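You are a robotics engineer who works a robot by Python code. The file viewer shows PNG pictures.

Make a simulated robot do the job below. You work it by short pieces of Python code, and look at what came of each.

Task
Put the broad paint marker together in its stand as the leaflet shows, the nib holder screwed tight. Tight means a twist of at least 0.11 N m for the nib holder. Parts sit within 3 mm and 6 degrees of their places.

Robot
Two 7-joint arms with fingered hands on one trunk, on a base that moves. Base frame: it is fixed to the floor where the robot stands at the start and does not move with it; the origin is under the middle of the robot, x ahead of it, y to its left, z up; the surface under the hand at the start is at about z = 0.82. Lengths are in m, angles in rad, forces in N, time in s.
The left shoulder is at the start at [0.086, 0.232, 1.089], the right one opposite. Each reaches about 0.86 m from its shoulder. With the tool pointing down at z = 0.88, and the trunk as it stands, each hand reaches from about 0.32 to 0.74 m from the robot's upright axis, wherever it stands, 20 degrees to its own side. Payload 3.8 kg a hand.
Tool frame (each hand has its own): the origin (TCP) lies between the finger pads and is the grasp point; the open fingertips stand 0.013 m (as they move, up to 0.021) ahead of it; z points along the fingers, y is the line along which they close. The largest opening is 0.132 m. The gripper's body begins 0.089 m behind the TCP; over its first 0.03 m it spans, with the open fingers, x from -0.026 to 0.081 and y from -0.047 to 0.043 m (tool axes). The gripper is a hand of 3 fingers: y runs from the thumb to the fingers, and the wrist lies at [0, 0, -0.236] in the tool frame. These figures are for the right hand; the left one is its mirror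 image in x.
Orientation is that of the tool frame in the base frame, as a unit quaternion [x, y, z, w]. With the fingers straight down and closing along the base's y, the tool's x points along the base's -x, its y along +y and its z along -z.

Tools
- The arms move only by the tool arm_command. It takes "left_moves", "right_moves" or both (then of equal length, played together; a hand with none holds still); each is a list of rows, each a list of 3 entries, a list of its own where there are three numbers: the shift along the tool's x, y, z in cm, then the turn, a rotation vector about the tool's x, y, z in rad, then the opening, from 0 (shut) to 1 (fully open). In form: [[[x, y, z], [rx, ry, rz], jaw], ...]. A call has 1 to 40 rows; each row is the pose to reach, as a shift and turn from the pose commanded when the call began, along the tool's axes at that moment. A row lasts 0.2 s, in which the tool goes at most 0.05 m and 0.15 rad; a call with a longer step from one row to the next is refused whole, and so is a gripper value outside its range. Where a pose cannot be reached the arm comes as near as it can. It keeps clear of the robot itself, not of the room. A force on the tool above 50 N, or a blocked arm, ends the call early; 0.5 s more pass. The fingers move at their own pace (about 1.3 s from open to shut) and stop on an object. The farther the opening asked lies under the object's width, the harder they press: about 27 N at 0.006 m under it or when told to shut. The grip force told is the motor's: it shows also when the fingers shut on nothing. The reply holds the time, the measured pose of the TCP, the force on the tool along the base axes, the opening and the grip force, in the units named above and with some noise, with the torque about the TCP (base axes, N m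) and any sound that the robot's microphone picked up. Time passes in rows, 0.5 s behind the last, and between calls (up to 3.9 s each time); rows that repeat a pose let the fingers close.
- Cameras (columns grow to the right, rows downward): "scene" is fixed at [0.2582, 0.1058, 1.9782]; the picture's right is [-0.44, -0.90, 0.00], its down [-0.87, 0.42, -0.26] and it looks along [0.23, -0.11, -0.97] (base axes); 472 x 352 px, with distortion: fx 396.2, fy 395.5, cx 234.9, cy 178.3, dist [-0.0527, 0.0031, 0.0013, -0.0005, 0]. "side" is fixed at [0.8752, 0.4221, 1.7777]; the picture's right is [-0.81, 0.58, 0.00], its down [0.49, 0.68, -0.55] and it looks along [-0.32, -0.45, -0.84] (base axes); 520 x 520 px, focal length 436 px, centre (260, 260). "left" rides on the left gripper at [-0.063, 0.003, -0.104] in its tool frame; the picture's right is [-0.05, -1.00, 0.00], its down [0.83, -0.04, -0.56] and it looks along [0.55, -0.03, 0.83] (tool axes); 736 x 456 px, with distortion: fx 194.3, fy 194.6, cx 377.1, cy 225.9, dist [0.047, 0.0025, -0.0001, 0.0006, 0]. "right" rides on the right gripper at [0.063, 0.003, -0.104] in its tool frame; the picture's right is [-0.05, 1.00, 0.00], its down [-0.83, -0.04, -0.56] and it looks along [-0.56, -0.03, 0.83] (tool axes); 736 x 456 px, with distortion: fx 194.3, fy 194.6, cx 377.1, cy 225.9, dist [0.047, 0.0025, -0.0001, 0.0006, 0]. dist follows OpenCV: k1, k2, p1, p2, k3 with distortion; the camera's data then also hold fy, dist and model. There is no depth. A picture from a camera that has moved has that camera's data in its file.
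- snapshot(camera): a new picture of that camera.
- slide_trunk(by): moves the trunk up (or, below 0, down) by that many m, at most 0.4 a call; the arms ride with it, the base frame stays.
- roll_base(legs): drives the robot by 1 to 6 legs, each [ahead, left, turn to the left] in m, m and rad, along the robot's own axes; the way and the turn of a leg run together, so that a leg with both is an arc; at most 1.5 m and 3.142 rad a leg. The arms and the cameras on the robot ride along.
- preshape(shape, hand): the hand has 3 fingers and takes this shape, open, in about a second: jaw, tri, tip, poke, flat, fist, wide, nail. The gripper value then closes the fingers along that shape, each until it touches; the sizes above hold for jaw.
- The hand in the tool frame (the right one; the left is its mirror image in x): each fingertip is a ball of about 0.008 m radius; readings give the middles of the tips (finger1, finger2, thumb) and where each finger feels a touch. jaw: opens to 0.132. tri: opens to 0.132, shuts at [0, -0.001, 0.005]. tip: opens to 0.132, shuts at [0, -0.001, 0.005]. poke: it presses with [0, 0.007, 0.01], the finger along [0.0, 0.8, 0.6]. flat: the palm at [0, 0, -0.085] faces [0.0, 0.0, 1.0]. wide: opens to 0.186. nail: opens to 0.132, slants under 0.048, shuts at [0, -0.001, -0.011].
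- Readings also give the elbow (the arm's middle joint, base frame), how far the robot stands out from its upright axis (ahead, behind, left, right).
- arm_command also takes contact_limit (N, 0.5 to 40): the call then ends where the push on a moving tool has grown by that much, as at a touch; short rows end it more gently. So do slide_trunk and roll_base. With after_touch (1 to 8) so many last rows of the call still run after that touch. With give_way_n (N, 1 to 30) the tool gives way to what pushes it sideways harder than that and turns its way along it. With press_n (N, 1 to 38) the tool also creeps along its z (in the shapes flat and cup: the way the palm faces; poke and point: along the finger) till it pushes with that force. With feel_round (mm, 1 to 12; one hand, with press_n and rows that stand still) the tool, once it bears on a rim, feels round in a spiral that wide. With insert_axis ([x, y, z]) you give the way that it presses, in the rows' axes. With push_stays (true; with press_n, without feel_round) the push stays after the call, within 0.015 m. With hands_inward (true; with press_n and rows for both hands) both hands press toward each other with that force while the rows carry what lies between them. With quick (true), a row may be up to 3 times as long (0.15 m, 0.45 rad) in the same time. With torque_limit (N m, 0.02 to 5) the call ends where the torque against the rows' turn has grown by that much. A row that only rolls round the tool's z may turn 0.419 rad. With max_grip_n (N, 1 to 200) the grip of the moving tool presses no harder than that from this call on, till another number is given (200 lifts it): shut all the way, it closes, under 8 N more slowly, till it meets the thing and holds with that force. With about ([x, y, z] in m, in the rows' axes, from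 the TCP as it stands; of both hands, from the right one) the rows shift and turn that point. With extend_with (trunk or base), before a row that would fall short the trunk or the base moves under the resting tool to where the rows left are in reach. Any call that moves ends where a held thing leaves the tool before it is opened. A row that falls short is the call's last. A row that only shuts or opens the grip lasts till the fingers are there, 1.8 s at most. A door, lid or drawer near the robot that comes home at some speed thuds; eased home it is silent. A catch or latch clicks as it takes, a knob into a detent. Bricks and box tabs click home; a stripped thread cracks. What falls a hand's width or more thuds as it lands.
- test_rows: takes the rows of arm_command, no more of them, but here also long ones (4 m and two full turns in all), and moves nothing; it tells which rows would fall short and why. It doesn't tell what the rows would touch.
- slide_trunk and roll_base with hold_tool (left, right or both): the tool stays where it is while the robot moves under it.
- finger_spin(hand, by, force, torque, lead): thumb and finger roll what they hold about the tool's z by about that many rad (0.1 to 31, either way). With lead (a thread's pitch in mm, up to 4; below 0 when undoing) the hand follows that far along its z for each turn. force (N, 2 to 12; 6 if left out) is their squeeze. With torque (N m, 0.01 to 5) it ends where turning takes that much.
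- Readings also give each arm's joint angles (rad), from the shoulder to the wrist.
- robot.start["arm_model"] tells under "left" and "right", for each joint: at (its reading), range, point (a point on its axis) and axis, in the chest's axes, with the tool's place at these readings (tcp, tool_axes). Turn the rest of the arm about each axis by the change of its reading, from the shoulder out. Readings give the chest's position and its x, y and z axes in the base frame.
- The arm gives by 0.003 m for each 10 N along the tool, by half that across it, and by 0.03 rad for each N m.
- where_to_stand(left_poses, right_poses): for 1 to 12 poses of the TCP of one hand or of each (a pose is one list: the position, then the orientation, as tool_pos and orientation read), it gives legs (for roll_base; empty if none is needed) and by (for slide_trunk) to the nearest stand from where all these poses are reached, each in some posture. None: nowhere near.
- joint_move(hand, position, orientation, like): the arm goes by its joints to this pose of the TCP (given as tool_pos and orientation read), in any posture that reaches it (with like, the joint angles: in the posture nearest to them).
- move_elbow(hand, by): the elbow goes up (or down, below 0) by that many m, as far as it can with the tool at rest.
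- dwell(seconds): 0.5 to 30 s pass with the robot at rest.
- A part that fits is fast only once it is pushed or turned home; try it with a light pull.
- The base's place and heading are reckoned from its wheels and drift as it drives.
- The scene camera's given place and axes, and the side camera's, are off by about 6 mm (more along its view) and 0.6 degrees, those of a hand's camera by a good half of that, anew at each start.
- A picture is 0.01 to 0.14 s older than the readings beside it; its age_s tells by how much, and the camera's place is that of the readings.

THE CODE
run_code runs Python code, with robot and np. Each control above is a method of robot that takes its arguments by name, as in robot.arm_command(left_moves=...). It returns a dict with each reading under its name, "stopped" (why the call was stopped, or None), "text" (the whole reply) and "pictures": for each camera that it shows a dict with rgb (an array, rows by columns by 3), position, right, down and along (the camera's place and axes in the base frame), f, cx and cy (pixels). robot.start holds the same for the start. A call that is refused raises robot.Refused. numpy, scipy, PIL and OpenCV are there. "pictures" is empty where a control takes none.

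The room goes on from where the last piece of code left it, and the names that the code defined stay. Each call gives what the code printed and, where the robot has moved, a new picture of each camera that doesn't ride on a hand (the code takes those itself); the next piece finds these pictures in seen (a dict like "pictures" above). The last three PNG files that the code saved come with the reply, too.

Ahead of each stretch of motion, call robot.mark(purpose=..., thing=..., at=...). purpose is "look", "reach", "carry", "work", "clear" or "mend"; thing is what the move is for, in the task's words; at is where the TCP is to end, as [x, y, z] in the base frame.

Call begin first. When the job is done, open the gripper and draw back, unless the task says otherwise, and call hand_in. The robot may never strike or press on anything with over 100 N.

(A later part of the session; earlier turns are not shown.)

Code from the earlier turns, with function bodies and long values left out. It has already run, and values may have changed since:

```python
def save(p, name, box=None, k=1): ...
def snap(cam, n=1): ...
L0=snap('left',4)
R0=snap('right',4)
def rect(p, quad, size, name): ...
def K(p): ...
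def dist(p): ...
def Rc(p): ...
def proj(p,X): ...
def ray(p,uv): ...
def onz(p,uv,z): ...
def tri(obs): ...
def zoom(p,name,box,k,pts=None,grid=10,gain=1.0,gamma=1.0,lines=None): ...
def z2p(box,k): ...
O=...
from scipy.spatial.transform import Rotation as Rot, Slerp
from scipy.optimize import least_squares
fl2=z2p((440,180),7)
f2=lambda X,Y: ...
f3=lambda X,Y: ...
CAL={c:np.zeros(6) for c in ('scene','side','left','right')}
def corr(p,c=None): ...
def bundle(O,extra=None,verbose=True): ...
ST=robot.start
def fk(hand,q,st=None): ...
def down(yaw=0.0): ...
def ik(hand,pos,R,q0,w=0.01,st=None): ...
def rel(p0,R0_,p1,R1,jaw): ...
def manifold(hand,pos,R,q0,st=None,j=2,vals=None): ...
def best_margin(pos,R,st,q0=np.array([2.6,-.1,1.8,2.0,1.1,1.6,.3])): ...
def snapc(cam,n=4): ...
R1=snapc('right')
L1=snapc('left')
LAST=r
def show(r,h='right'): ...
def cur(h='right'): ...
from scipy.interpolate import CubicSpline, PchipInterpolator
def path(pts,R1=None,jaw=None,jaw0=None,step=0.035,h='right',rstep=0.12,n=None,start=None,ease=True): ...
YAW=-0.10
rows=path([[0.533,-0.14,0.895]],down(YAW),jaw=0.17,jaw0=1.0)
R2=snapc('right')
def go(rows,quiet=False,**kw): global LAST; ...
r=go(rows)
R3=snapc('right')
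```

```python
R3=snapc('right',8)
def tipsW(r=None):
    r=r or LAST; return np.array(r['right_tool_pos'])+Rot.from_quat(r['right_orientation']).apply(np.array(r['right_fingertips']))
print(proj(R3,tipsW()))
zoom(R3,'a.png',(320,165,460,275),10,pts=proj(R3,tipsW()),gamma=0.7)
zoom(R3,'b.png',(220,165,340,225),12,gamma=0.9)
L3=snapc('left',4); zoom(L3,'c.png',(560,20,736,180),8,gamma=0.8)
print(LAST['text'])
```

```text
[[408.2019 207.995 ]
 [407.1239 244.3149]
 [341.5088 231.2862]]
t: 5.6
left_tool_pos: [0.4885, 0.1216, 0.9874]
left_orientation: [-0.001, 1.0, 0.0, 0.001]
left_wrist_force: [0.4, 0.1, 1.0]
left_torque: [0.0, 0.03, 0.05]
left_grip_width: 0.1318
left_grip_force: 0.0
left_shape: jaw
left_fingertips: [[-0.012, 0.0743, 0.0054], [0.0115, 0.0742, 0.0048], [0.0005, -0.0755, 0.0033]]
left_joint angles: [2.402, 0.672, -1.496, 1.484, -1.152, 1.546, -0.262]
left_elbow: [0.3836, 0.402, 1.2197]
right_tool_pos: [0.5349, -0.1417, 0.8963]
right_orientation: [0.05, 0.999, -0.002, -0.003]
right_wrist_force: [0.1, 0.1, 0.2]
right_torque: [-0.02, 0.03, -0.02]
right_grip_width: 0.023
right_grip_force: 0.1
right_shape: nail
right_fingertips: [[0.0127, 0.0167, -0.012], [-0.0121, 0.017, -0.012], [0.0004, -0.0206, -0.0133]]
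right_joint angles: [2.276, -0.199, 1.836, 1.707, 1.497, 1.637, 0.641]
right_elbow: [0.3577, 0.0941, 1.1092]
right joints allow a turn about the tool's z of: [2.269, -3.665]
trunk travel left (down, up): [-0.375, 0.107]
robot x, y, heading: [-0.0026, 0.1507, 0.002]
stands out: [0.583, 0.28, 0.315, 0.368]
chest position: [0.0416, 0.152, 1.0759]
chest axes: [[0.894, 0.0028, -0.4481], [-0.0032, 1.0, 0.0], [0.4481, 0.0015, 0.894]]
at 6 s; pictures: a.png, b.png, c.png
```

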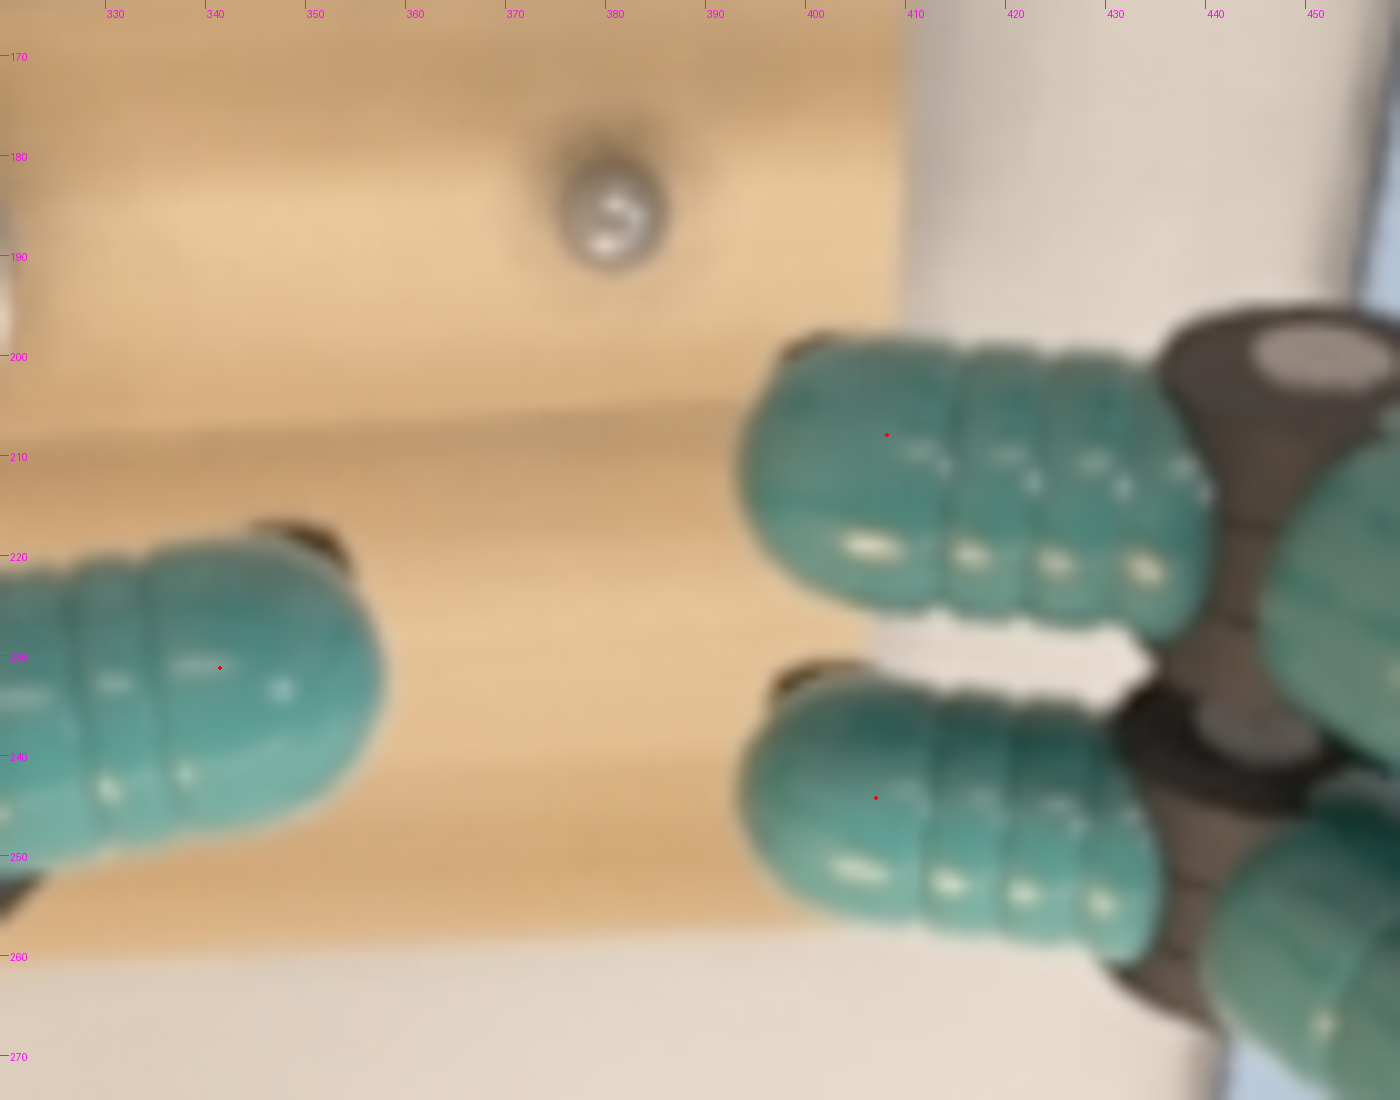

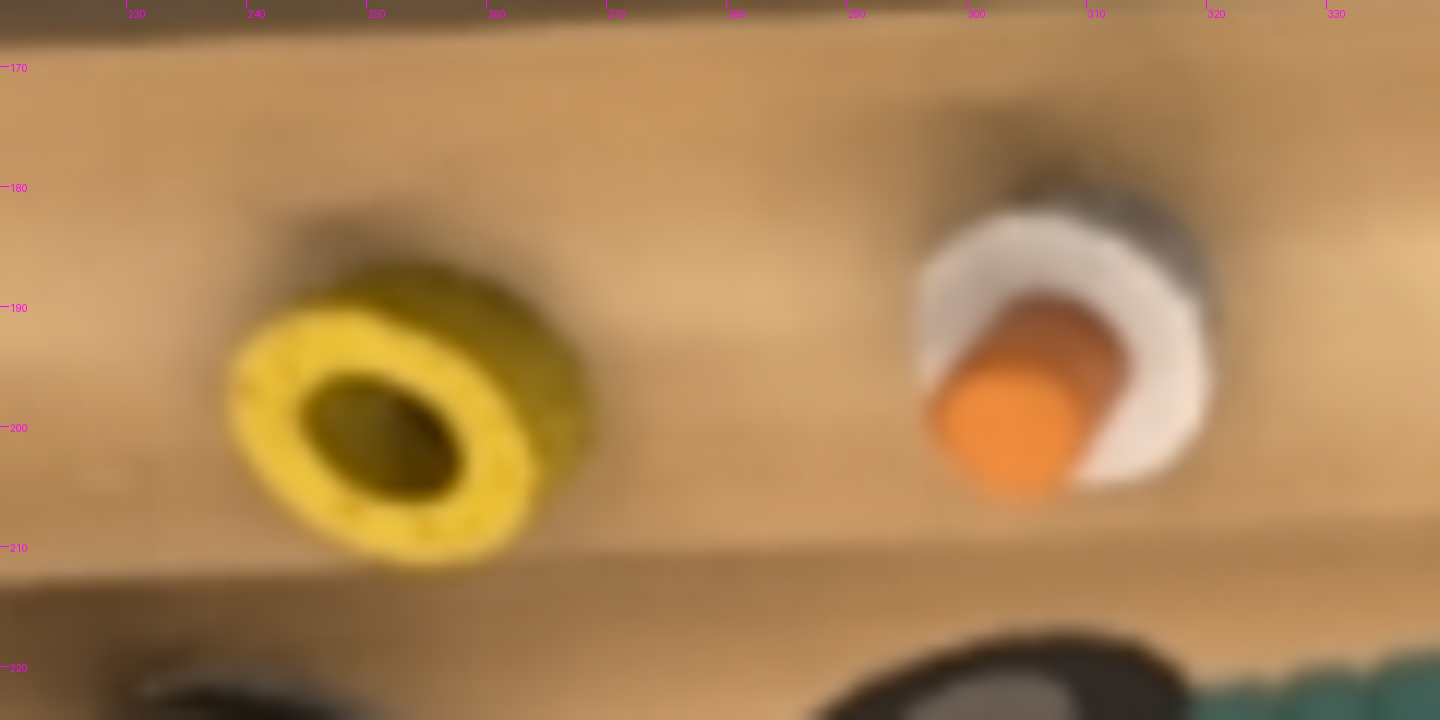

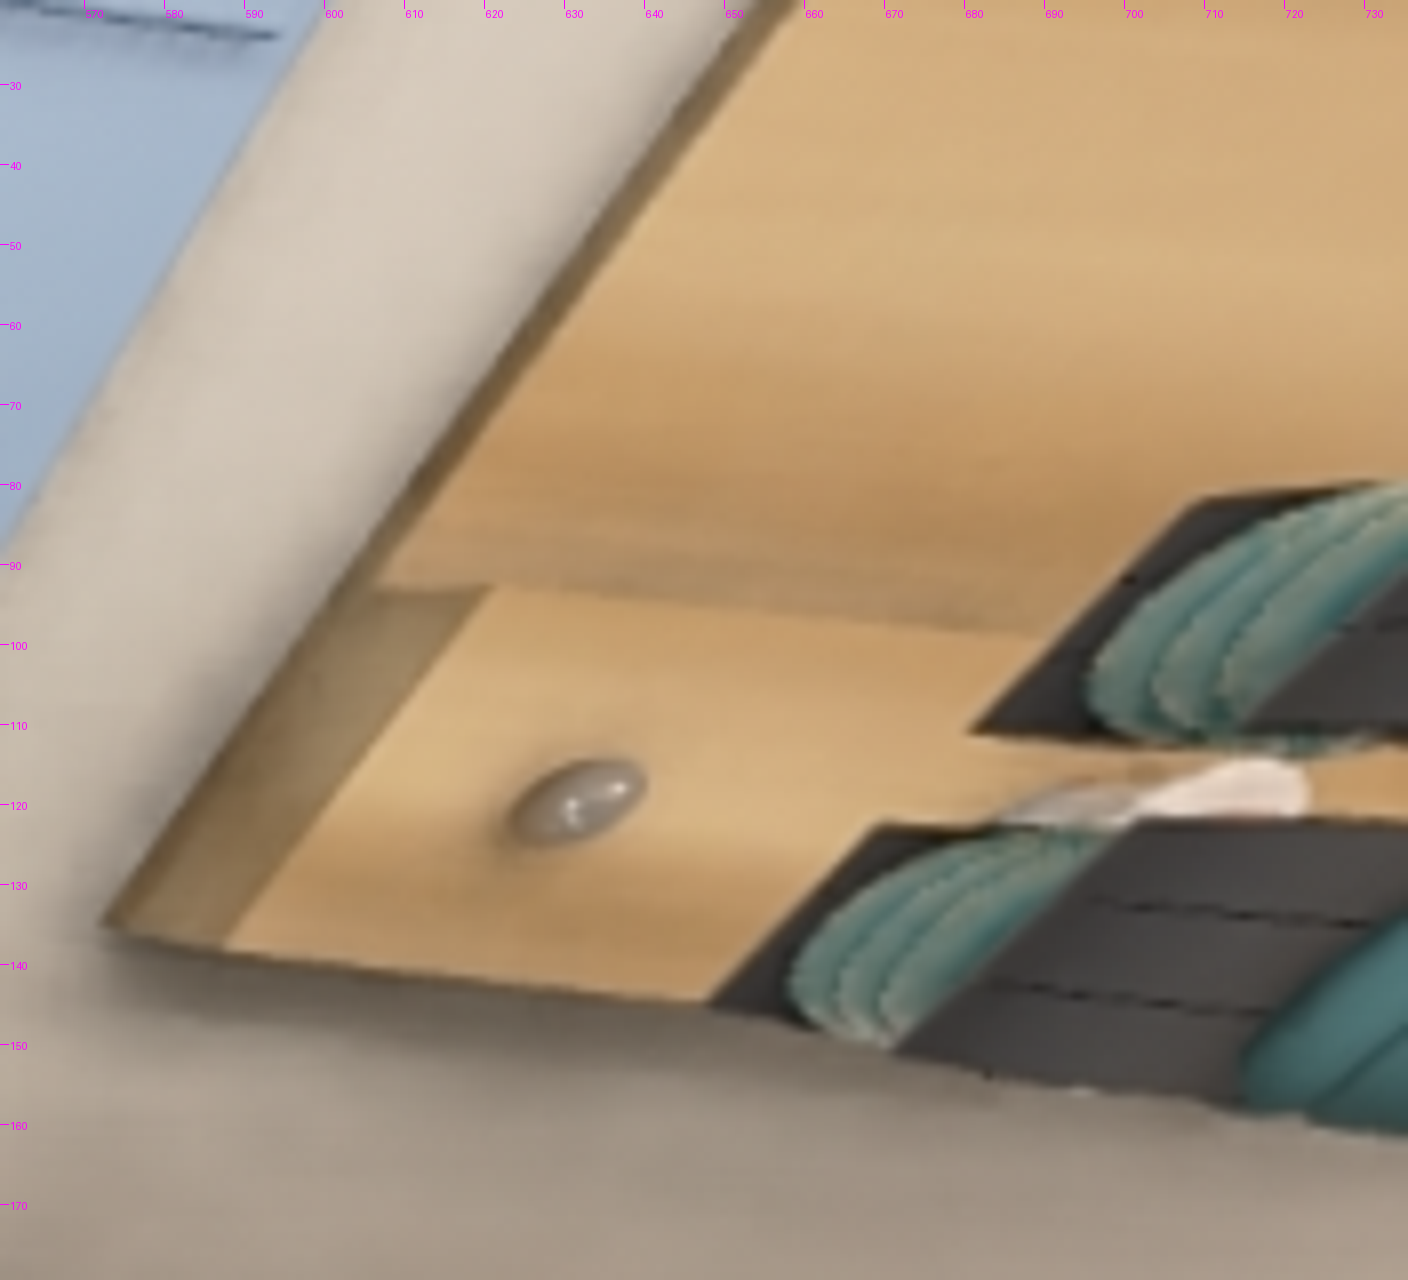

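```python
zoom(R2,'a.png',(310,150,450,280),10)
zoom(R3,'b.png',(30,140,280,300),6)
zoom(L1,'c.png',(550,80,736,320),6)
```

```text
at 6 s; pictures: a.png, b.png, c.png
```

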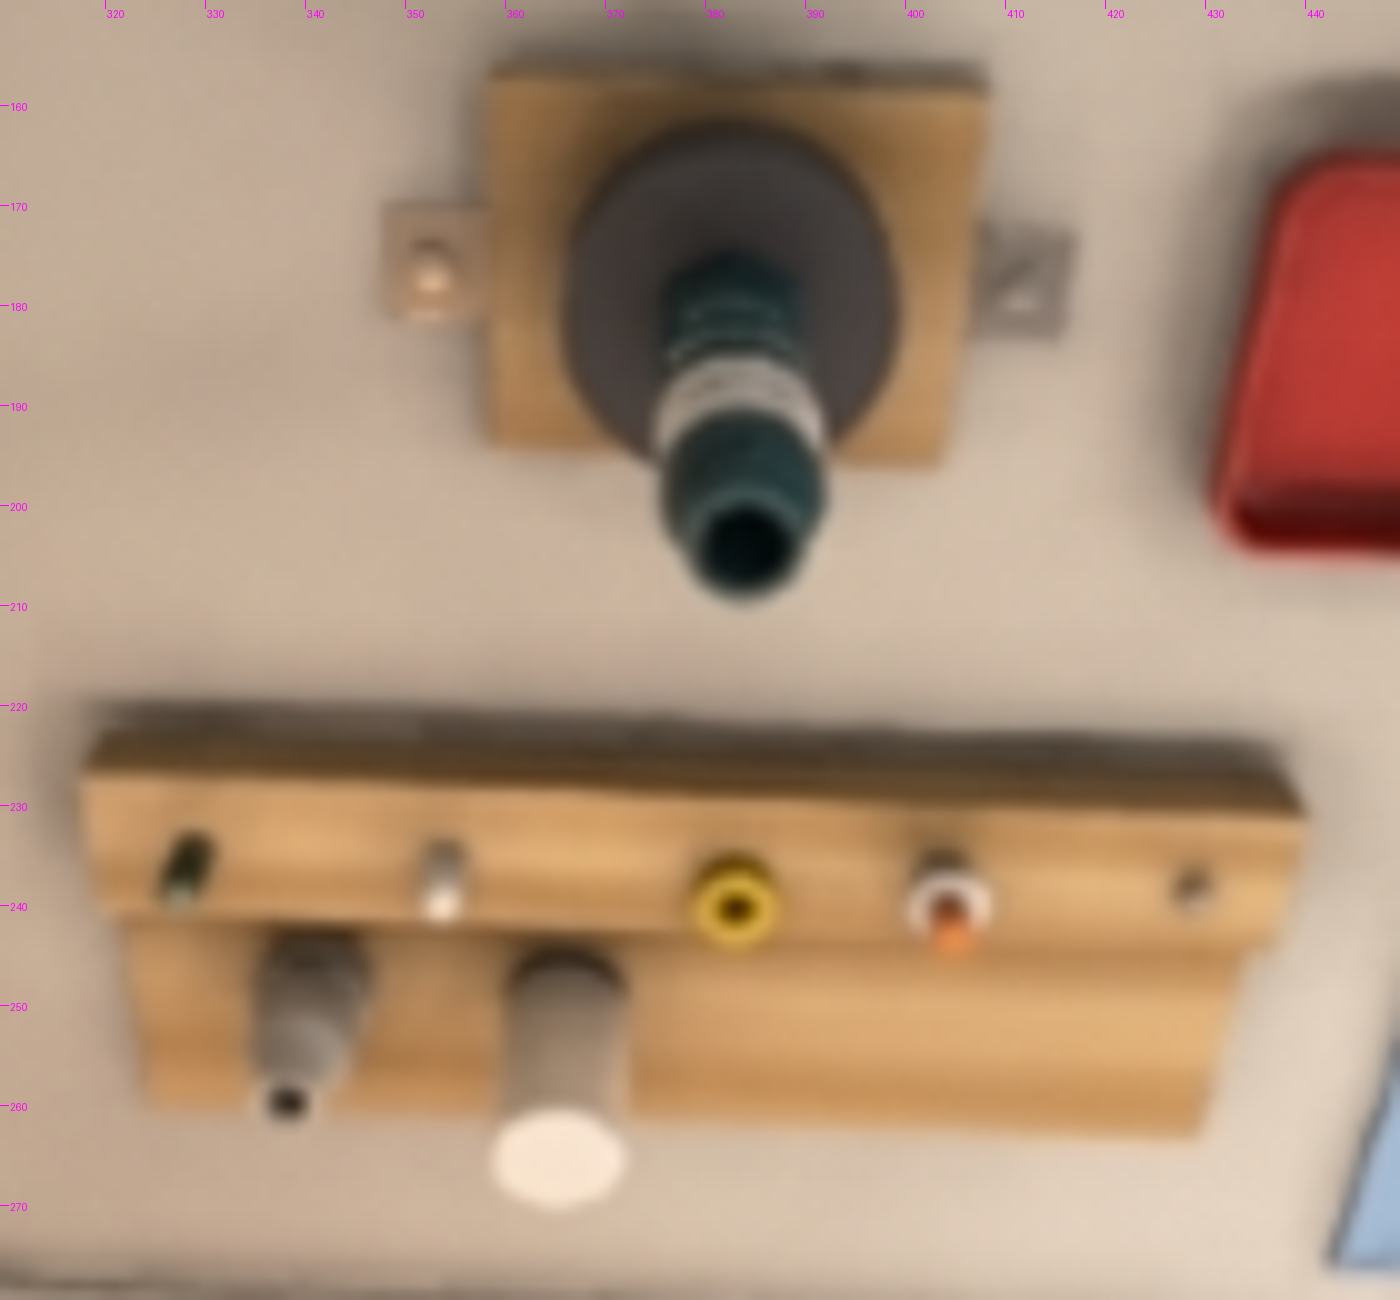

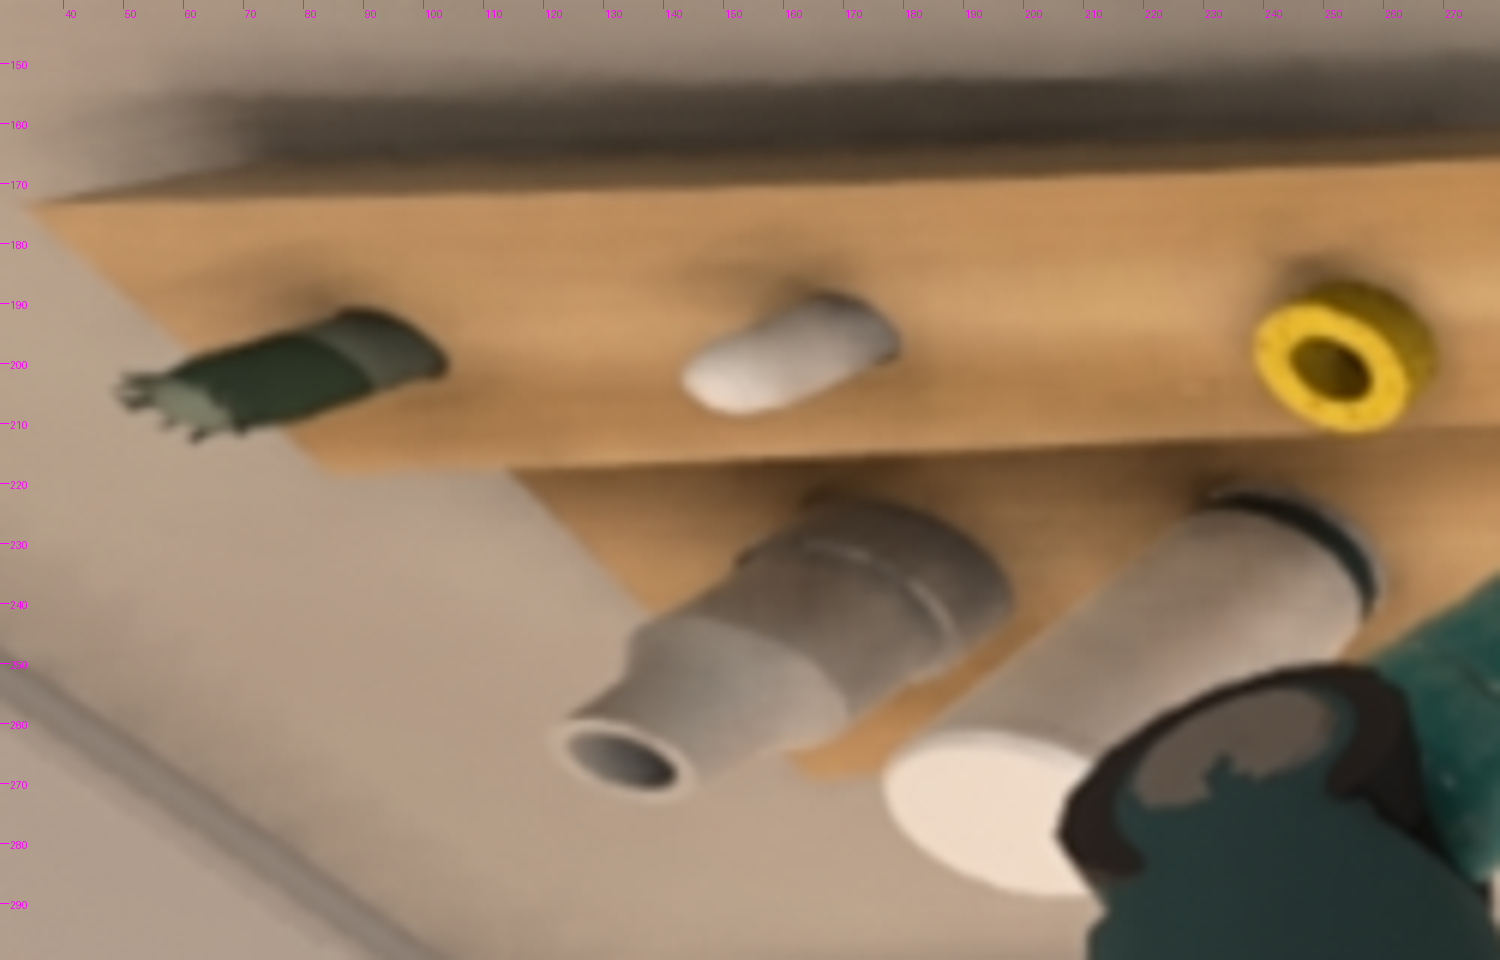

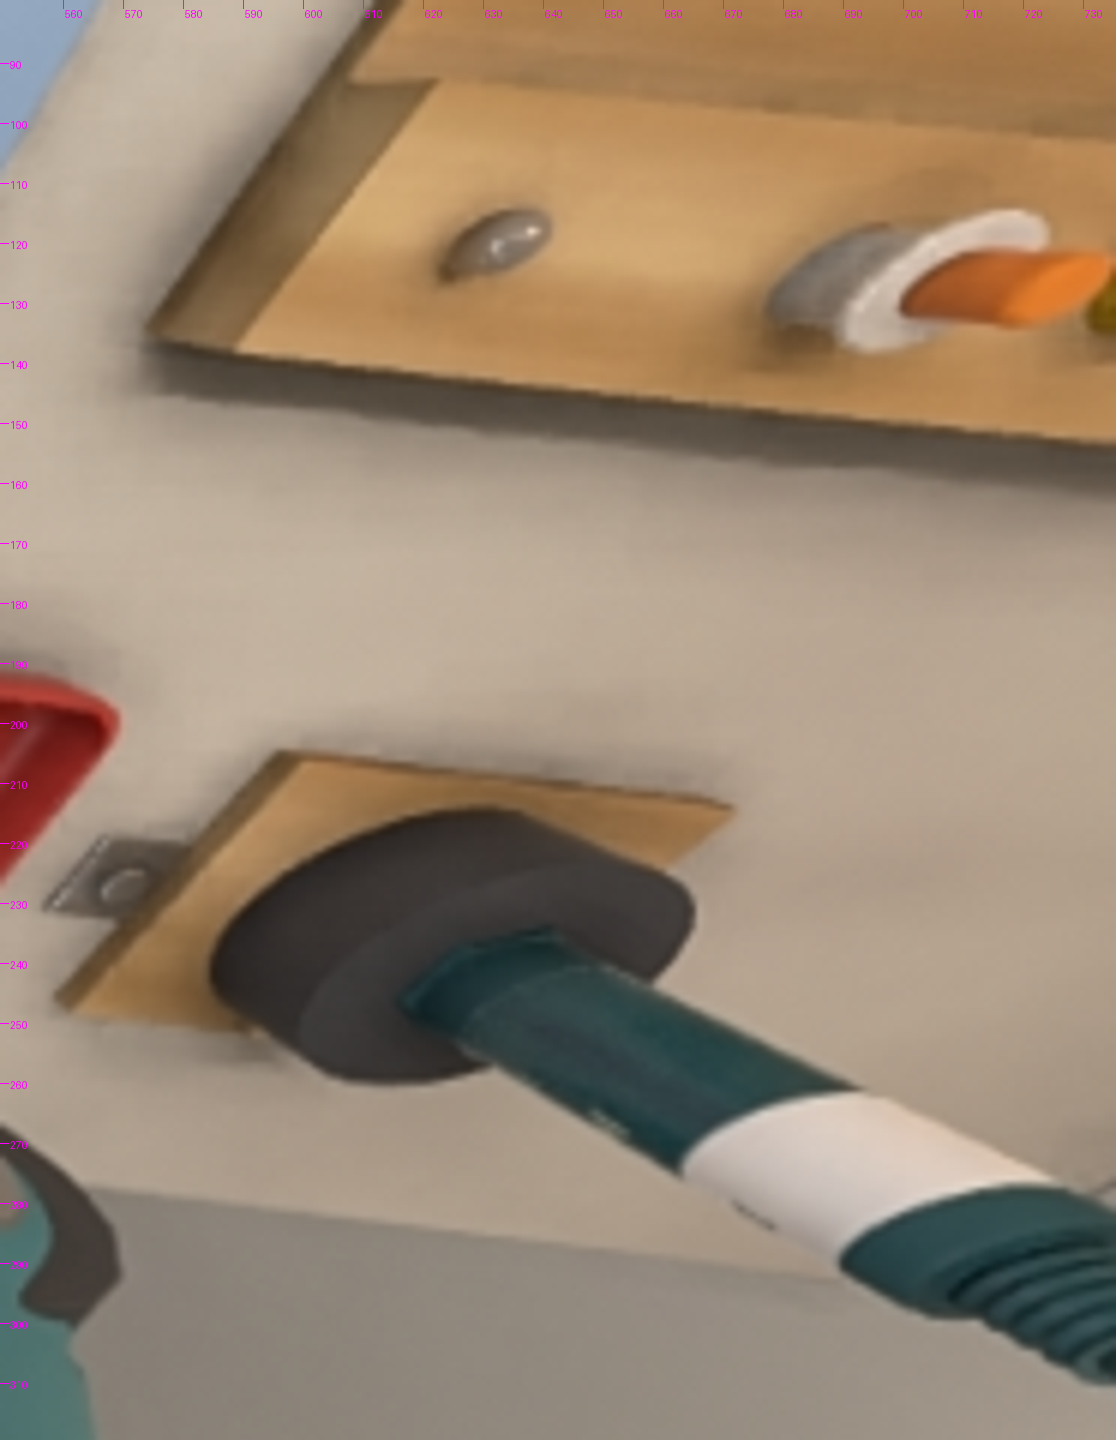

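```python
a2=z2p((310,150),10); b3=z2p((30,140),6); c1=z2p((550,80),6); a3=z2p((320,165),10); v3=z2p((220,165),12); l3=z2p((560,20),8)
def add(n,p,uv): O.setdefault(n,[]).append((p,np.array(uv,float)))
add('mouth',R2,a2(745,549)); add('boltR',R2,a2(431,268)); add('boltL',R2,a2(1019,288)); add('standFR',R2,a2(486,447)); add('standNL',R2,a2(990,96))
add('standFL',R2,a2(943,468)); add('standFL',L1,c1(303,759)); add('standFR',L1,c1(736,808)); add('standNL',L1,c1(72,1012)); add('standFL',R3,f2(526,57)); add('boltL',L1,c1(124,884)); add('standFL',L0,fl2(356,153))
add('cornerB',R2,a2(81,772)); add('cornerA',R2,a2(1308,818)); add('cornerB',R3,b3(28,207)); add('cornerA',L1,c1(236,351)); add('cornerC',L1,c1(441,81)); add('cornerA',L3,l3(224,947)); add('cornerC',L3,l3(497,588))
add('cornerA',R3,f2(822,318)); add('cornerC',R3,f2(819,411)) if False else None
add('cornerD',R3,b3(322,472)); add('cornerD',R2,a2(102,913))
add('ball',R2,a2(1193,888)); add('ball',R3,a3(612,212)); add('ball',L1,c1(498,243)); add('ball',L3,l3(577,802))
add('valve_top',R2,a2(955,938)); add('valve_top',R3,v3(1009,429)); add('valve_top',L1,c1(1055,291))
add('valve_fl',R2,a2(950,908)); add('valve_fl',R3,v3(1064,349)); add('valve_fl',L1,c1(947,281))
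add('ring_top',R2,a2(736,908)); add('ring_top',R3,v3(383,438))
add('nib_top',R2,a2(442,908))
add('holder_top',R2,a2(288,1103)); add('holder_top',R3,b3(622,760))
add('cap_top',R2,a2(558,1159)); add('trayFR',R2,a2(147,1110))
add('blueNR',R3,f2(927,298)); add('blueNL',R3,f2(1441,254)); add('blueNR',L1,f2(1076,261)); add('blueNL',L1,f2(777,217)); add('red1',L1,f2(643,127))
for p in (L0,R0): p['phase']=0
# nominal camera in the tool frame
def camtool(p,r):
    Rt=Rot.from_quat(r['right_orientation']); return Rt.inv().apply(p['position']-np.array(r['right_tool_pos'])),Rt.inv().apply(Rc(p))
print(camtool(R3,LAST))
CT_pos=np.array([0.063,0.003,-0.104])
al=np.array([-0.5548,-0.0290,0.8315]); rt=np.array([-0.0516,0.9987,0.0004]); 
print(Rot.from_quat(ST['right_orientation']).inv().apply(Rc(R0)),Rot.from_quat(ST['left_orientation']).inv().apply(Rc(L0)), Rot.from_quat(ST['right_orientation']).inv().apply(R0['position']-np.array(ST['right_tool_pos'])),Rot.from_quat(ST['left_orientation']).inv().apply(L0['position']-np.array(ST['left_tool_pos'])))
zoom(R2,'a.png',(230,170,530,260),5,gamma=0.7,pts=proj(R2,np.array([0.3082,-0.2525,1.1128])+Rot.from_quat([-0.002,1,0,0]).apply([[0.0119, 0.0737, 0.0055], [-0.0114, 0.0744, 0.0047], [-0.0003, -0.0748, 0.005]])))
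```

```text
(array([ 0.0632,  0.0026, -0.1029]), array([[-0.0508,  0.9987, -0.0015],
       [-0.8288, -0.043 , -0.5579],
       [-0.5573, -0.0271,  0.8299]]))
[[-0.0544  0.9985 -0.0001]
 [-0.83   -0.0453 -0.5559]
 [-0.555  -0.0302  0.8313]] [[-0.0513 -0.9987  0.0005]
 [ 0.8306 -0.043  -0.5553]
 [ 0.5546 -0.0281  0.8317]] [ 0.0628  0.0045 -0.1031] [-0.064   0.0048 -0.1039]
at 6 s; pictures: a.png
```

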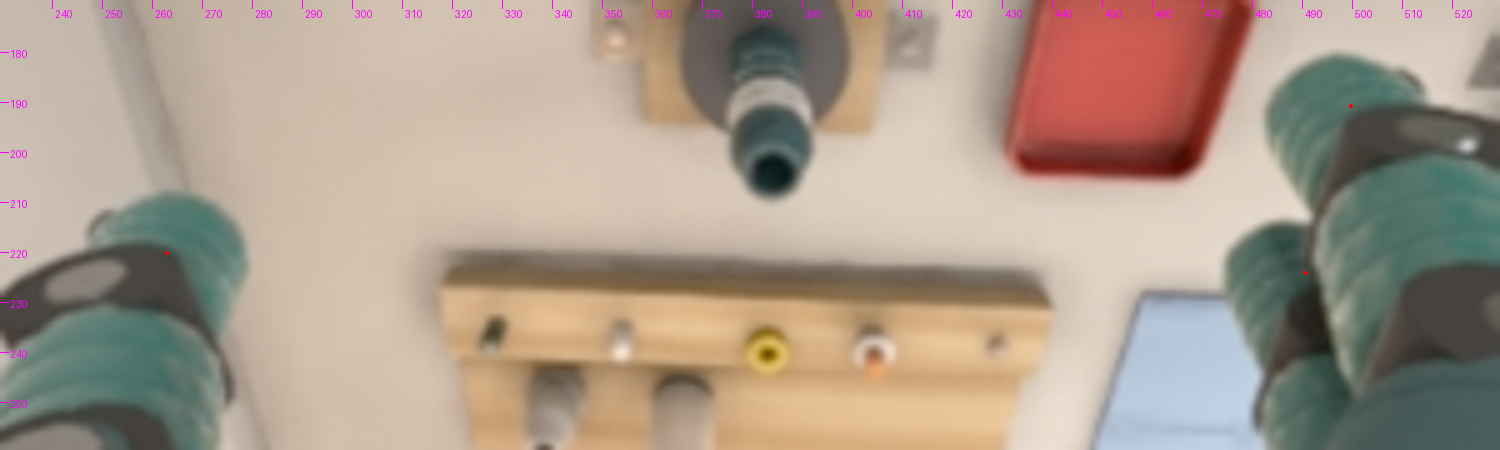

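```python
for i in range(3):
    s=robot.snapshot(camera='right'); p=s['pictures']['right']; print(p['position'],p['along'],s['taken'])
CT_R=np.array([[-0.0515,0.9987,-0.0005],[-0.8302,-0.0432,-0.5558],[-0.5551,-0.0282,0.8313]]); u_,_,v_=np.linalg.svd(CT_R); CT_R=u_@v_
def toolpose(p):   # tool pose from the (nominal) camera pose of a picture
    Rt=Rot.from_matrix(Rc(p).T@CT_R); return p['position']-Rt.apply(CT_pos),Rt
print(toolpose(R3)[0],toolpose(R3)[1].as_quat(), toolpose(R2)[0], toolpose(R0)[0])
def toolcam(c=None):
    p=dict(R3); p['position']=CT_pos; p['right'],p['down'],p['along']=CT_R; return corr(p,c)
TIPOBS=[([0.0118,0.0168,-0.012],[407.0,212.0],1.5),([-0.0118,0.0168,-0.012],[405.5,244.4],1.5),([0,-0.0206,-0.013],[343.2,233.0],1.5),
        ([0.0118,0.074,0.005],[497.2,193.2],1.5),([-0.0118,0.074,0.005],[487.0,225.0],1.5),([0,-0.075,0.004],[263.8,221.3],1.5)]
PP={}
def adj(p,c=None,d=None,ph=None):
    q=corr(p,c); d=PP.get(id(p),np.zeros(6)) if d is None else d
    pos=q['position']+d[:3]; M=Rot.from_rotvec(d[3:]).apply(np.array([q['right'],q['down'],q['along']]))
    if p.get('phase',1)==0:
        ph=PH if ph is None else ph; Rp=Rot.from_rotvec([0,0,ph[2]]); pos=Rp.apply(pos)+[ph[0],ph[1],0]; M=Rp.apply(M)
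    q['position']=pos; q['right'],q['down'],q['along']=M; return q
PH=np.zeros(3)
def bundle(O,extra=None,verbose=True,only=None):
    global PH
    names=list(O); cams=list(CAL); pics={}
    for n in names:
        for p,uv in O[n]: pics.setdefault(id(p),[p,[],[]]); pics[id(p)][1].append(names.index(n)); pics[id(p)][2].append(uv)
    ids=list(pics); n0=27+6*len(ids)
    x0=np.concatenate([CAL[c] for c in cams]+[PH]+[PP.get(i,np.zeros(6)) for i in ids]+[tri([(adj(p),uv) for p,uv in O[n]])[0] for n in names])
    def res(x):
        r=[]; C={c:x[6*i:6*i+6] for i,c in enumerate(cams)}
        for c in cams:
            s=(0.005,0.007) if c in('scene','side') else (0.0025,0.004)
            r+=list(C[c][:3]/s[0])+list(C[c][3:]/s[1])
        r+=list(x[24:27]/[0.002,0.002,0.003]); X=x[n0:].reshape(-1,3)
        for k,i in enumerate(ids):
            p,js,uvs=pics[i]; d=x[27+6*k:33+6*k]; r+=list(d[:3]/0.0006)+list(d[3:]/0.0015)
            r+=list(((proj(adj(p,C[p['cam']],d,x[24:27]),X[js])-np.array(uvs).squeeze())/0.35).ravel())
        tc=toolcam(C['right'])
        r+=list(((proj(tc,[t[0] for t in TIPOBS])-[t[1] for t in TIPOBS])/np.array([[t[2]] for t in TIPOBS])).ravel())
        if extra: r+=list(extra(dict(zip(names,X))))
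        return np.array(r)
    s=least_squares(res,x0,loss='soft_l1',x_scale=0.001)
    for i,c in enumerate(cams): CAL[c]=s.x[6*i:6*i+6]
    PH=s.x[24:27]
    for k,i in enumerate(ids): PP[i]=s.x[27+6*k:33+6*k]
    sd=np.sqrt(np.diag(np.linalg.inv(s.jac.T@s.jac)))
    P={n:s.x[n0+3*j:n0+3+3*j] for j,n in enumerate(names)}
    if verbose:
        for c in cams: print(c,np.round(CAL[c][:3]*1e3,1),np.round(np.degrees(CAL[c][3:]),2))
        print('PH',PH,'tips',np.round(proj(toolcam(),[t[0] for t in TIPOBS])-[t[1] for t in TIPOBS],1).tolist())
        print('PP',[np.round(PP[i]*1e3,1).tolist() for i in ids if pics[i][0]['cam']=='right'])
        for j,n in enumerate(names):
            if only is None or n in only: print(n,np.round(P[n],4),np.round(sd[n0+3*j:n0+3+3*j]*1e3,1),[np.round(proj(adj(p),P[n])-uv,1).tolist() for p,uv in O[n]])
    return P
def flat(P):
    z=[P[k][2] for k in ('cornerA','cornerB','cornerC','cornerD')]; z2=[P[k][2] for k in ('standFR','standNL','standFL')]
    return np.r_[(z-np.mean(z))/0.0003,(z2-np.mean(z2))/0.0003]
P=bundle(O,flat)
```

```text
[ 0.4729 -0.1324  0.9996] [ 0.5466 -0.0857 -0.8329] 
[ 0.4729 -0.1324  0.9996] [ 0.5466 -0.0857 -0.8329] 
[ 0.4729 -0.1324  0.9996] [ 0.5466 -0.0857 -0.8329] 
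[ 0.5349 -0.142   0.8954] [ 0.0496  0.9988 -0.0017 -0.0017] [ 0.3072 -0.2523  1.113 ] [ 0.3052 -0.4046  1.1126]
scene [ 2.5 -2.5  5.7] [-0.27 -0.27 -0.17]
side [ 3.3  2.3 -9.1] [ 0.41 -0.04 -0.28]
left [ 2.6 -0.4  6.1] [-0.    0.17  0.11]
right [-0.2 -0.9 -3.7] [-0.15 -0.09  0.04]
PH [ 0.0017  0.0011 -0.0005] tips [[-0.5, -0.6], [-0.2, 0.1], [-0.6, -0.4], [0.4, 0.1], [0.1, 0.5], [0.4, -0.2]]
PP [[0.1, -0.3, -0.1, -0.3, 0.3, -0.1], [0.2, -0.0, -0.0, -0.6, 0.3, -0.1], [-0.2, 0.5, 0.2, 1.3, -0.3, 0.6]]
ball [ 0.5329 -0.139   0.8447] [1.  0.7 1.2] [[-0.0, 0.1], [0.0, 0.3], [-0.1, 0.2], [-0.0, -0.0], [0.2, -0.0], [-0.1, 0.0]]
valve_top [ 0.5277 -0.1987  0.8649] [0.9 0.7 1.2] [[-0.1, 0.1], [-0.2, 0.1], [-0.1, 0.3], [0.1, 0.1], [-0.1, -0.3], [0.1, -0.3], [0.3, -0.2]]
valve_fl [ 0.5278 -0.1985  0.8539] [1.  0.7 1.2] [[-0.0, 0.0], [-0.0, -0.1], [0.0, -0.2], [-0.1, -0.1], [-0.1, -0.2], [0.0, 0.6], [-0.0, 0.2]]
ring_top [ 0.5283 -0.2488  0.8511] [1.  0.8 1.3] [[0.1, 0.1], [-0.1, -0.1], [0.0, -0.0], [0.0, 0.1], [0.0, 0.0], [0.1, 0.0]]
nib_top [ 0.5181 -0.3177  0.861 ] [1.1 0.9 1.3] [[-0.1, 0.2], [-0.1, 0.1], [-0.0, -0.3], [-0.2, 0.4], [-0.1, 0.4]]
holder_top [ 0.5648 -0.3587  0.8729] [1.1 1.  1.3] [[0.0, -0.0], [0.4, 0.2], [-0.1, -0.1], [0.1, -0.1], [0.0, 0.1]]
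cap_top [ 0.5716 -0.2931  0.8886] [1.2 0.9 1.4] [[-0.1, 0.1], [0.0, 0.1], [0.0, -0.0], [0.1, 0.0]]
mouth [ 0.383  -0.2458  0.9462] [0.9 0.8 1.1] [[0.9, -0.3], [-0.2, 0.2], [0.1, -0.1], [-0.2, 0.0]]
cornerA [ 0.5153 -0.1123  0.841 ] [0.9 0.7 1.2] [[-0.1, -0.2], [0.2, -0.6], [0.1, -0.1], [-0.1, 0.1], [0.1, 0.0], [-0.1, 0.1]]
cornerB [ 0.4898 -0.4009  0.8409] [1.1 1.1 1.2] [[-0.0, -0.3], [0.3, 0.4], [0.1, -0.1], [-0.0, 0.5], [-0.1, -0.2]]
cornerC [ 0.5548 -0.1159  0.8411] [1.  0.8 1.2] [[0.1, -0.2], [-0.1, -0.4], [-0.2, 0.1], [0.0, -0.1]]
boltL [ 0.3887 -0.184   0.8242] [1.  0.9 1.3] [[0.5, -0.1], [-0.0, -0.3], [0.0, 0.1], [0.3, 0.2], [-0.1, 0.1]]
boltR [ 0.3783 -0.3074  0.8237] [1.1 0.9 1.8] [[0.0, -0.0], [0.3, 0.1], [-0.1, 0.2]]
standFR [ 0.4178 -0.2987  0.8261] [1.  0.9 1.3] [[0.2, 0.1], [-0.0, -0.0], [-0.1, 0.2], [0.4, 0.1], [-0.0, 0.1]]
standNL [ 0.3481 -0.1928  0.8262] [1.  0.8 1.3] [[-0.2, 0.2], [-0.2, 0.2], [-0.1, -0.1], [-0.1, -0.1]]
trayFR [ 0.6077 -0.4115  0.8269] [1.8 1.2 2.4] [[-0.0, -0.0], [-0.3, -0.0], [-0.3, -0.9], [0.2, -0.3]]
red1 [0.5682 0.1797 0.8424] [1.3 1.5 1.5] [[-0.2, 0.1], [-0.2, -0.1], [-0.0, 0.3], [0.2, 0.1]]
white1 [0.6124 0.171  0.8443] [1.7 1.8 4.6] [[0.1, -0.1], [0.1, 0.0]]
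white2 [0.6175 0.2206 0.8459] [1.8 1.9 5. ] [[0.1, -0.2], [0.1, 0.1]]
blueFL [0.7025 0.0977 0.8231] [1.7 1.8 4.5] [[-0.1, 0.2], [-0.1, -0.1]]
blueNL [0.5363 0.1125 0.8249] [1.1 1.3 1.3] [[0.2, -0.1], [-0.0, -0.3], [0.8, 0.3], [-0.1, -0.2], [-0.1, -0.3]]
blueNR [ 0.5202 -0.0654  0.8241] [1.  0.9 1.6] [[0.8, 0.1], [0.2, -0.1], [0.0, 1.7], [-0.8, 0.2]]
standFL [ 0.4276 -0.1991  0.8262] [0.9 0.7 1.3] [[0.1, 0.0], [0.1, -0.5], [-0.2, -0.1], [-0.5, -0.2]]
cornerD [ 0.5287 -0.4055  0.8412] [1.2 1.5 1.3] [[0.1, -0.0], [-0.6, -0.3]]
at 6 s; pictures: none, as the robot has not moved
```

```python
def here():
    p=robot.snapshot(camera='right')['pictures']['right']; return toolpose(p)
cur=lambda h='right': here()
def tcp_for(X,off,R): return np.array(X)-R.apply(off)
RD=down(YAW)
tgt=tcp_for([P['ball'][0],P['ball'][1],0.8425],[0.0061,-0.001,0],RD); print(tgt)
robot.mark(purpose='reach',thing='mixing ball',at=[float(tgt[0]),float(tgt[1]),0.838])
rows=path([[tgt[0],tgt[1],0.865],tgt],RD,jaw=0.17,step=0.015)
r=go(rows)
R4=snapc('right',6); print(toolpose(R4)[0],toolpose(R4)[1].as_quat())
zoom(R4,'a.png',(310,165,450,275),10,gamma=0.8,pts=proj(corr(R4),[P['ball']]))
L4=snapc('left',4); zoom(L4,'c.png',(560,40,736,180),8,gamma=0.8)
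```

```text
[ 0.539  -0.1386  0.8425]
t: 7.1
right_tool_pos: [0.5388, -0.1372, 0.8414]
right_orientation: [0.05, 0.999, 0.003, 0.0]
right_wrist_force: [0.4, -0.3, -1.0]
right_torque: [-0.03, -0.02, 0.0]
right_grip_width: 0.0211
right_grip_force: 0.0
right_shape: nail
right_fingertips: [[0.0121, 0.0186, -0.011], [-0.0109, 0.0191, -0.0115], [0.0008, -0.0196, -0.012]]
right_joint angles: [2.192, -0.23, 1.881, 1.709, 1.595, 1.567, 0.649]
right_elbow: [0.3565, 0.1, 1.0795]
right joints allow a turn about the tool's z of: [2.269, -3.665]
chest position: [0.0415, 0.1521, 1.0759]
[ 0.538  -0.1368  0.8423] [0.051  0.9987 0.0022 0.0006]
at 7 s; pictures: scene, side, a.png, c.png
```

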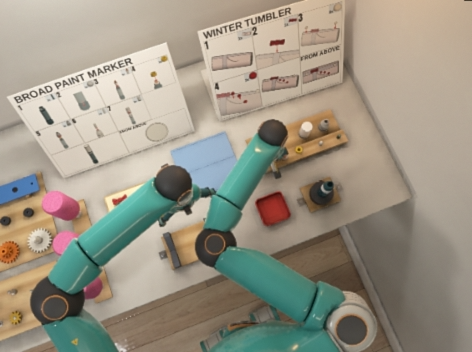

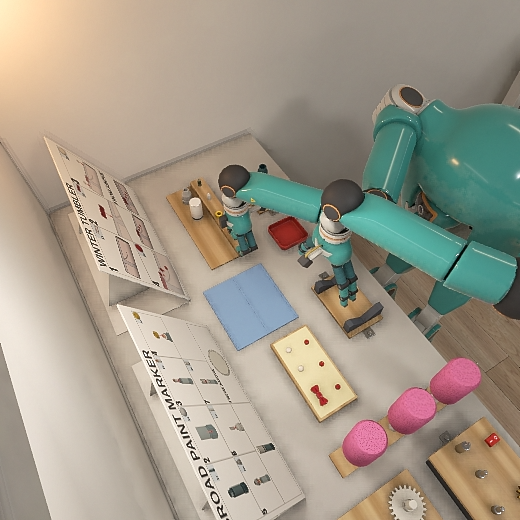

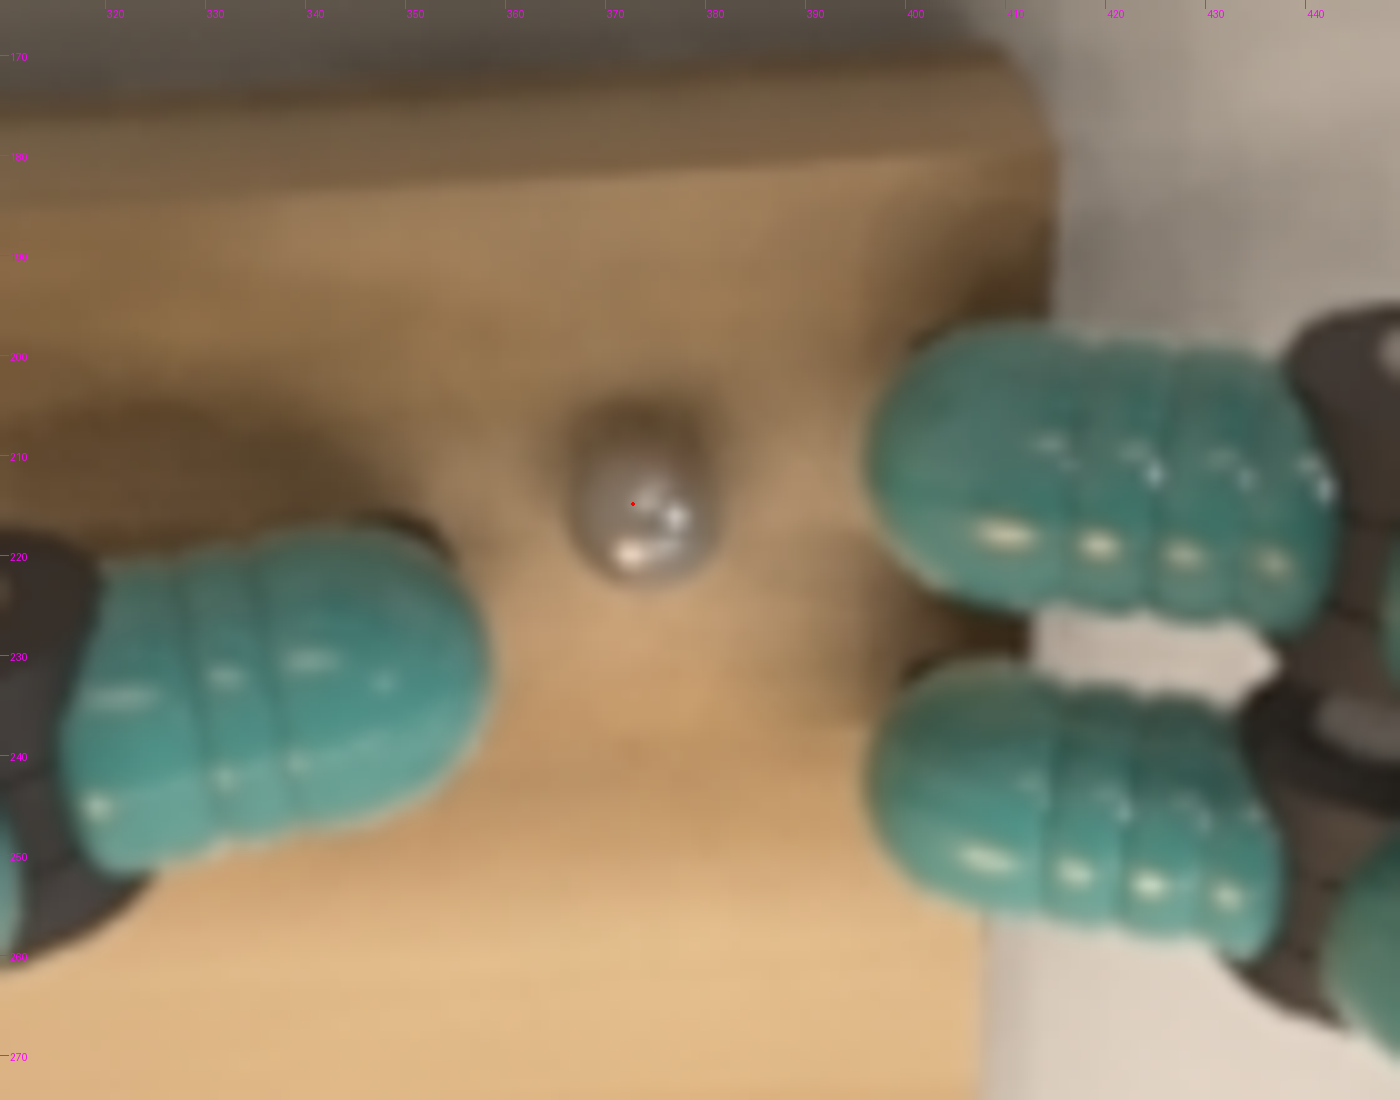

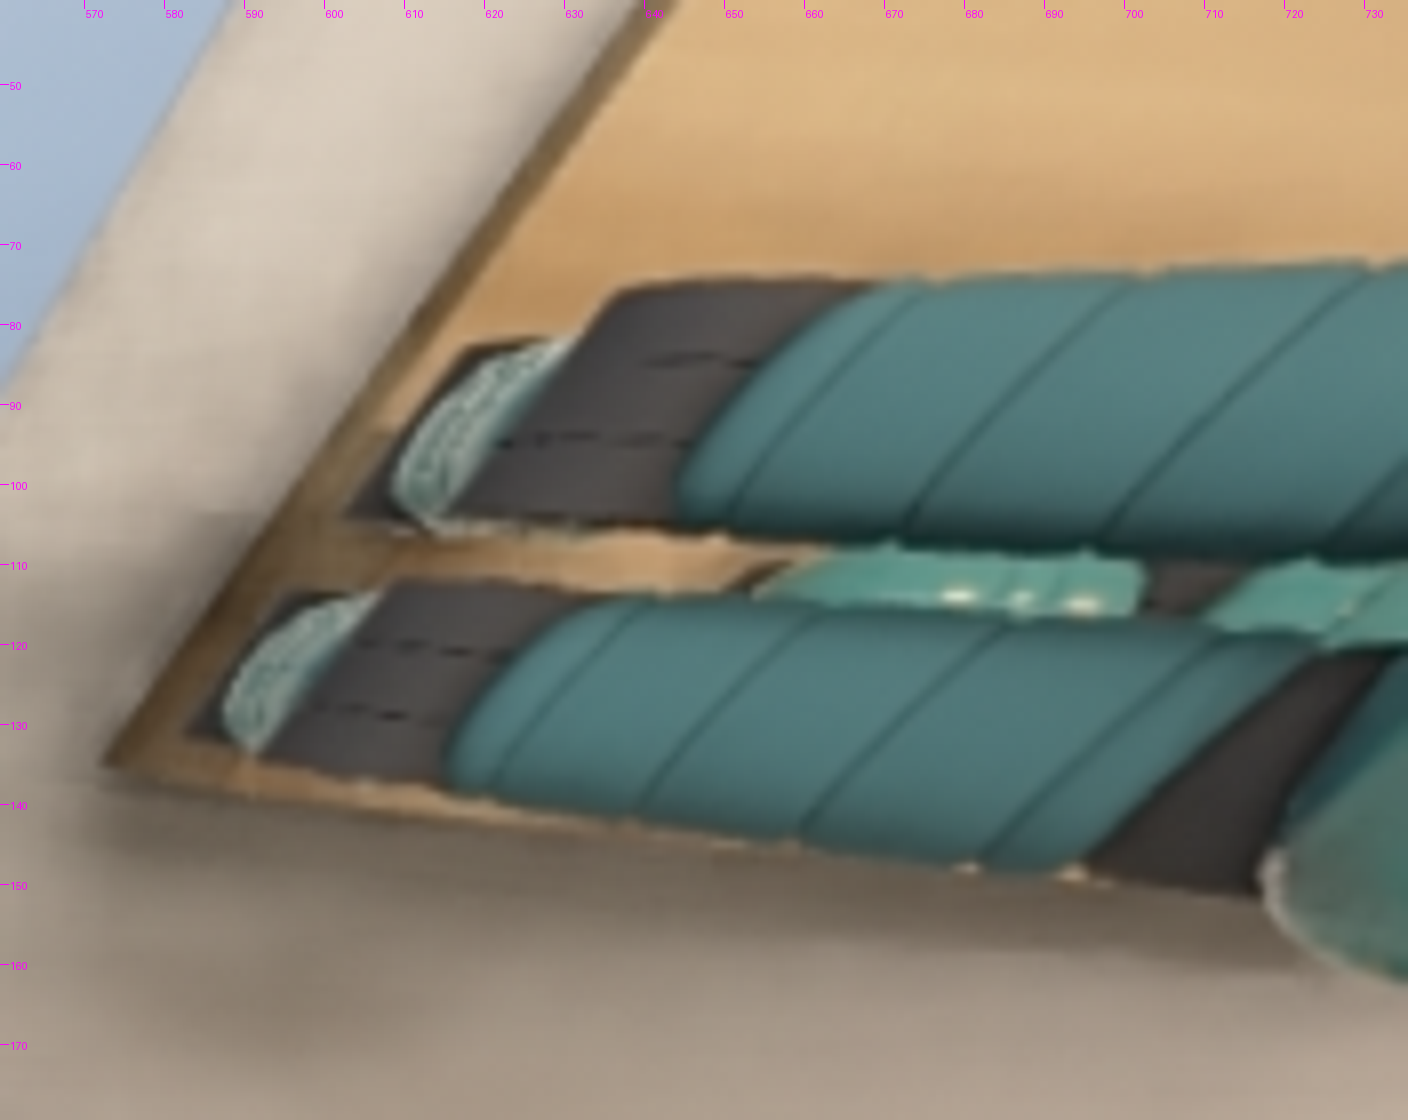

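```python
def tool_on_z(uv,z): return onz(toolcam(),uv,z)
b=tool_on_z([373.9,215.6],toolpose(R4)[0][2]-0.8447); print('ball in tool',b)
dx,dy=(b[0]-0.0060)*100,(b[1]+0.0005)*100
r=go([[[dx,dy,0.1],[0,0,0],0.17]]+[[[dx,dy,0.2],[0,0,0],0.17]]*4,press_n=3)
R5=snapc('right',6); print(toolpose(R5)[0],toolpose(R5)[1].as_quat())
zoom(R5,'a.png',(310,165,450,275),10,gamma=0.8,pts=proj(corr(R5),[P['ball']]))
```

```text
ball in tool [ 0.0044 -0.0019 -0.0024]
t: 8.4
right_tool_pos: [0.5393, -0.1381, 0.8371]
right_orientation: [0.05, 0.999, 0.003, 0.001]
right_wrist_force: [-1.1, -0.1, 4.0]
right_mean force: [-0.34, -0.47, 3.28]
right_torque: [0.0, -0.01, 0.01]
right_grip_width: 0.0227
right_grip_force: 0.1
right_shape: nail
right_fingertips: [[0.0121, 0.0186, -0.011], [-0.0109, 0.0191, -0.0115], [0.0008, -0.0196, -0.012]]
right_touch: [[0.0119, 0.0172, -0.0021], [-0.011, 0.0173, -0.0035], [0.0, -0.02, -0.0043]]
right_joint angles: [2.183, -0.227, 1.883, 1.702, 1.602, 1.56, 0.651]
right_elbow: [0.3553, 0.0986, 1.0788]
right joints allow a turn about the tool's z of: [2.269, -3.665]
chest position: [0.0413, 0.1521, 1.0759]
[ 0.5396 -0.1391  0.8377] [0.0503 0.9987 0.0016 0.0007]
at 8 s; pictures: scene, side, a.png
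```

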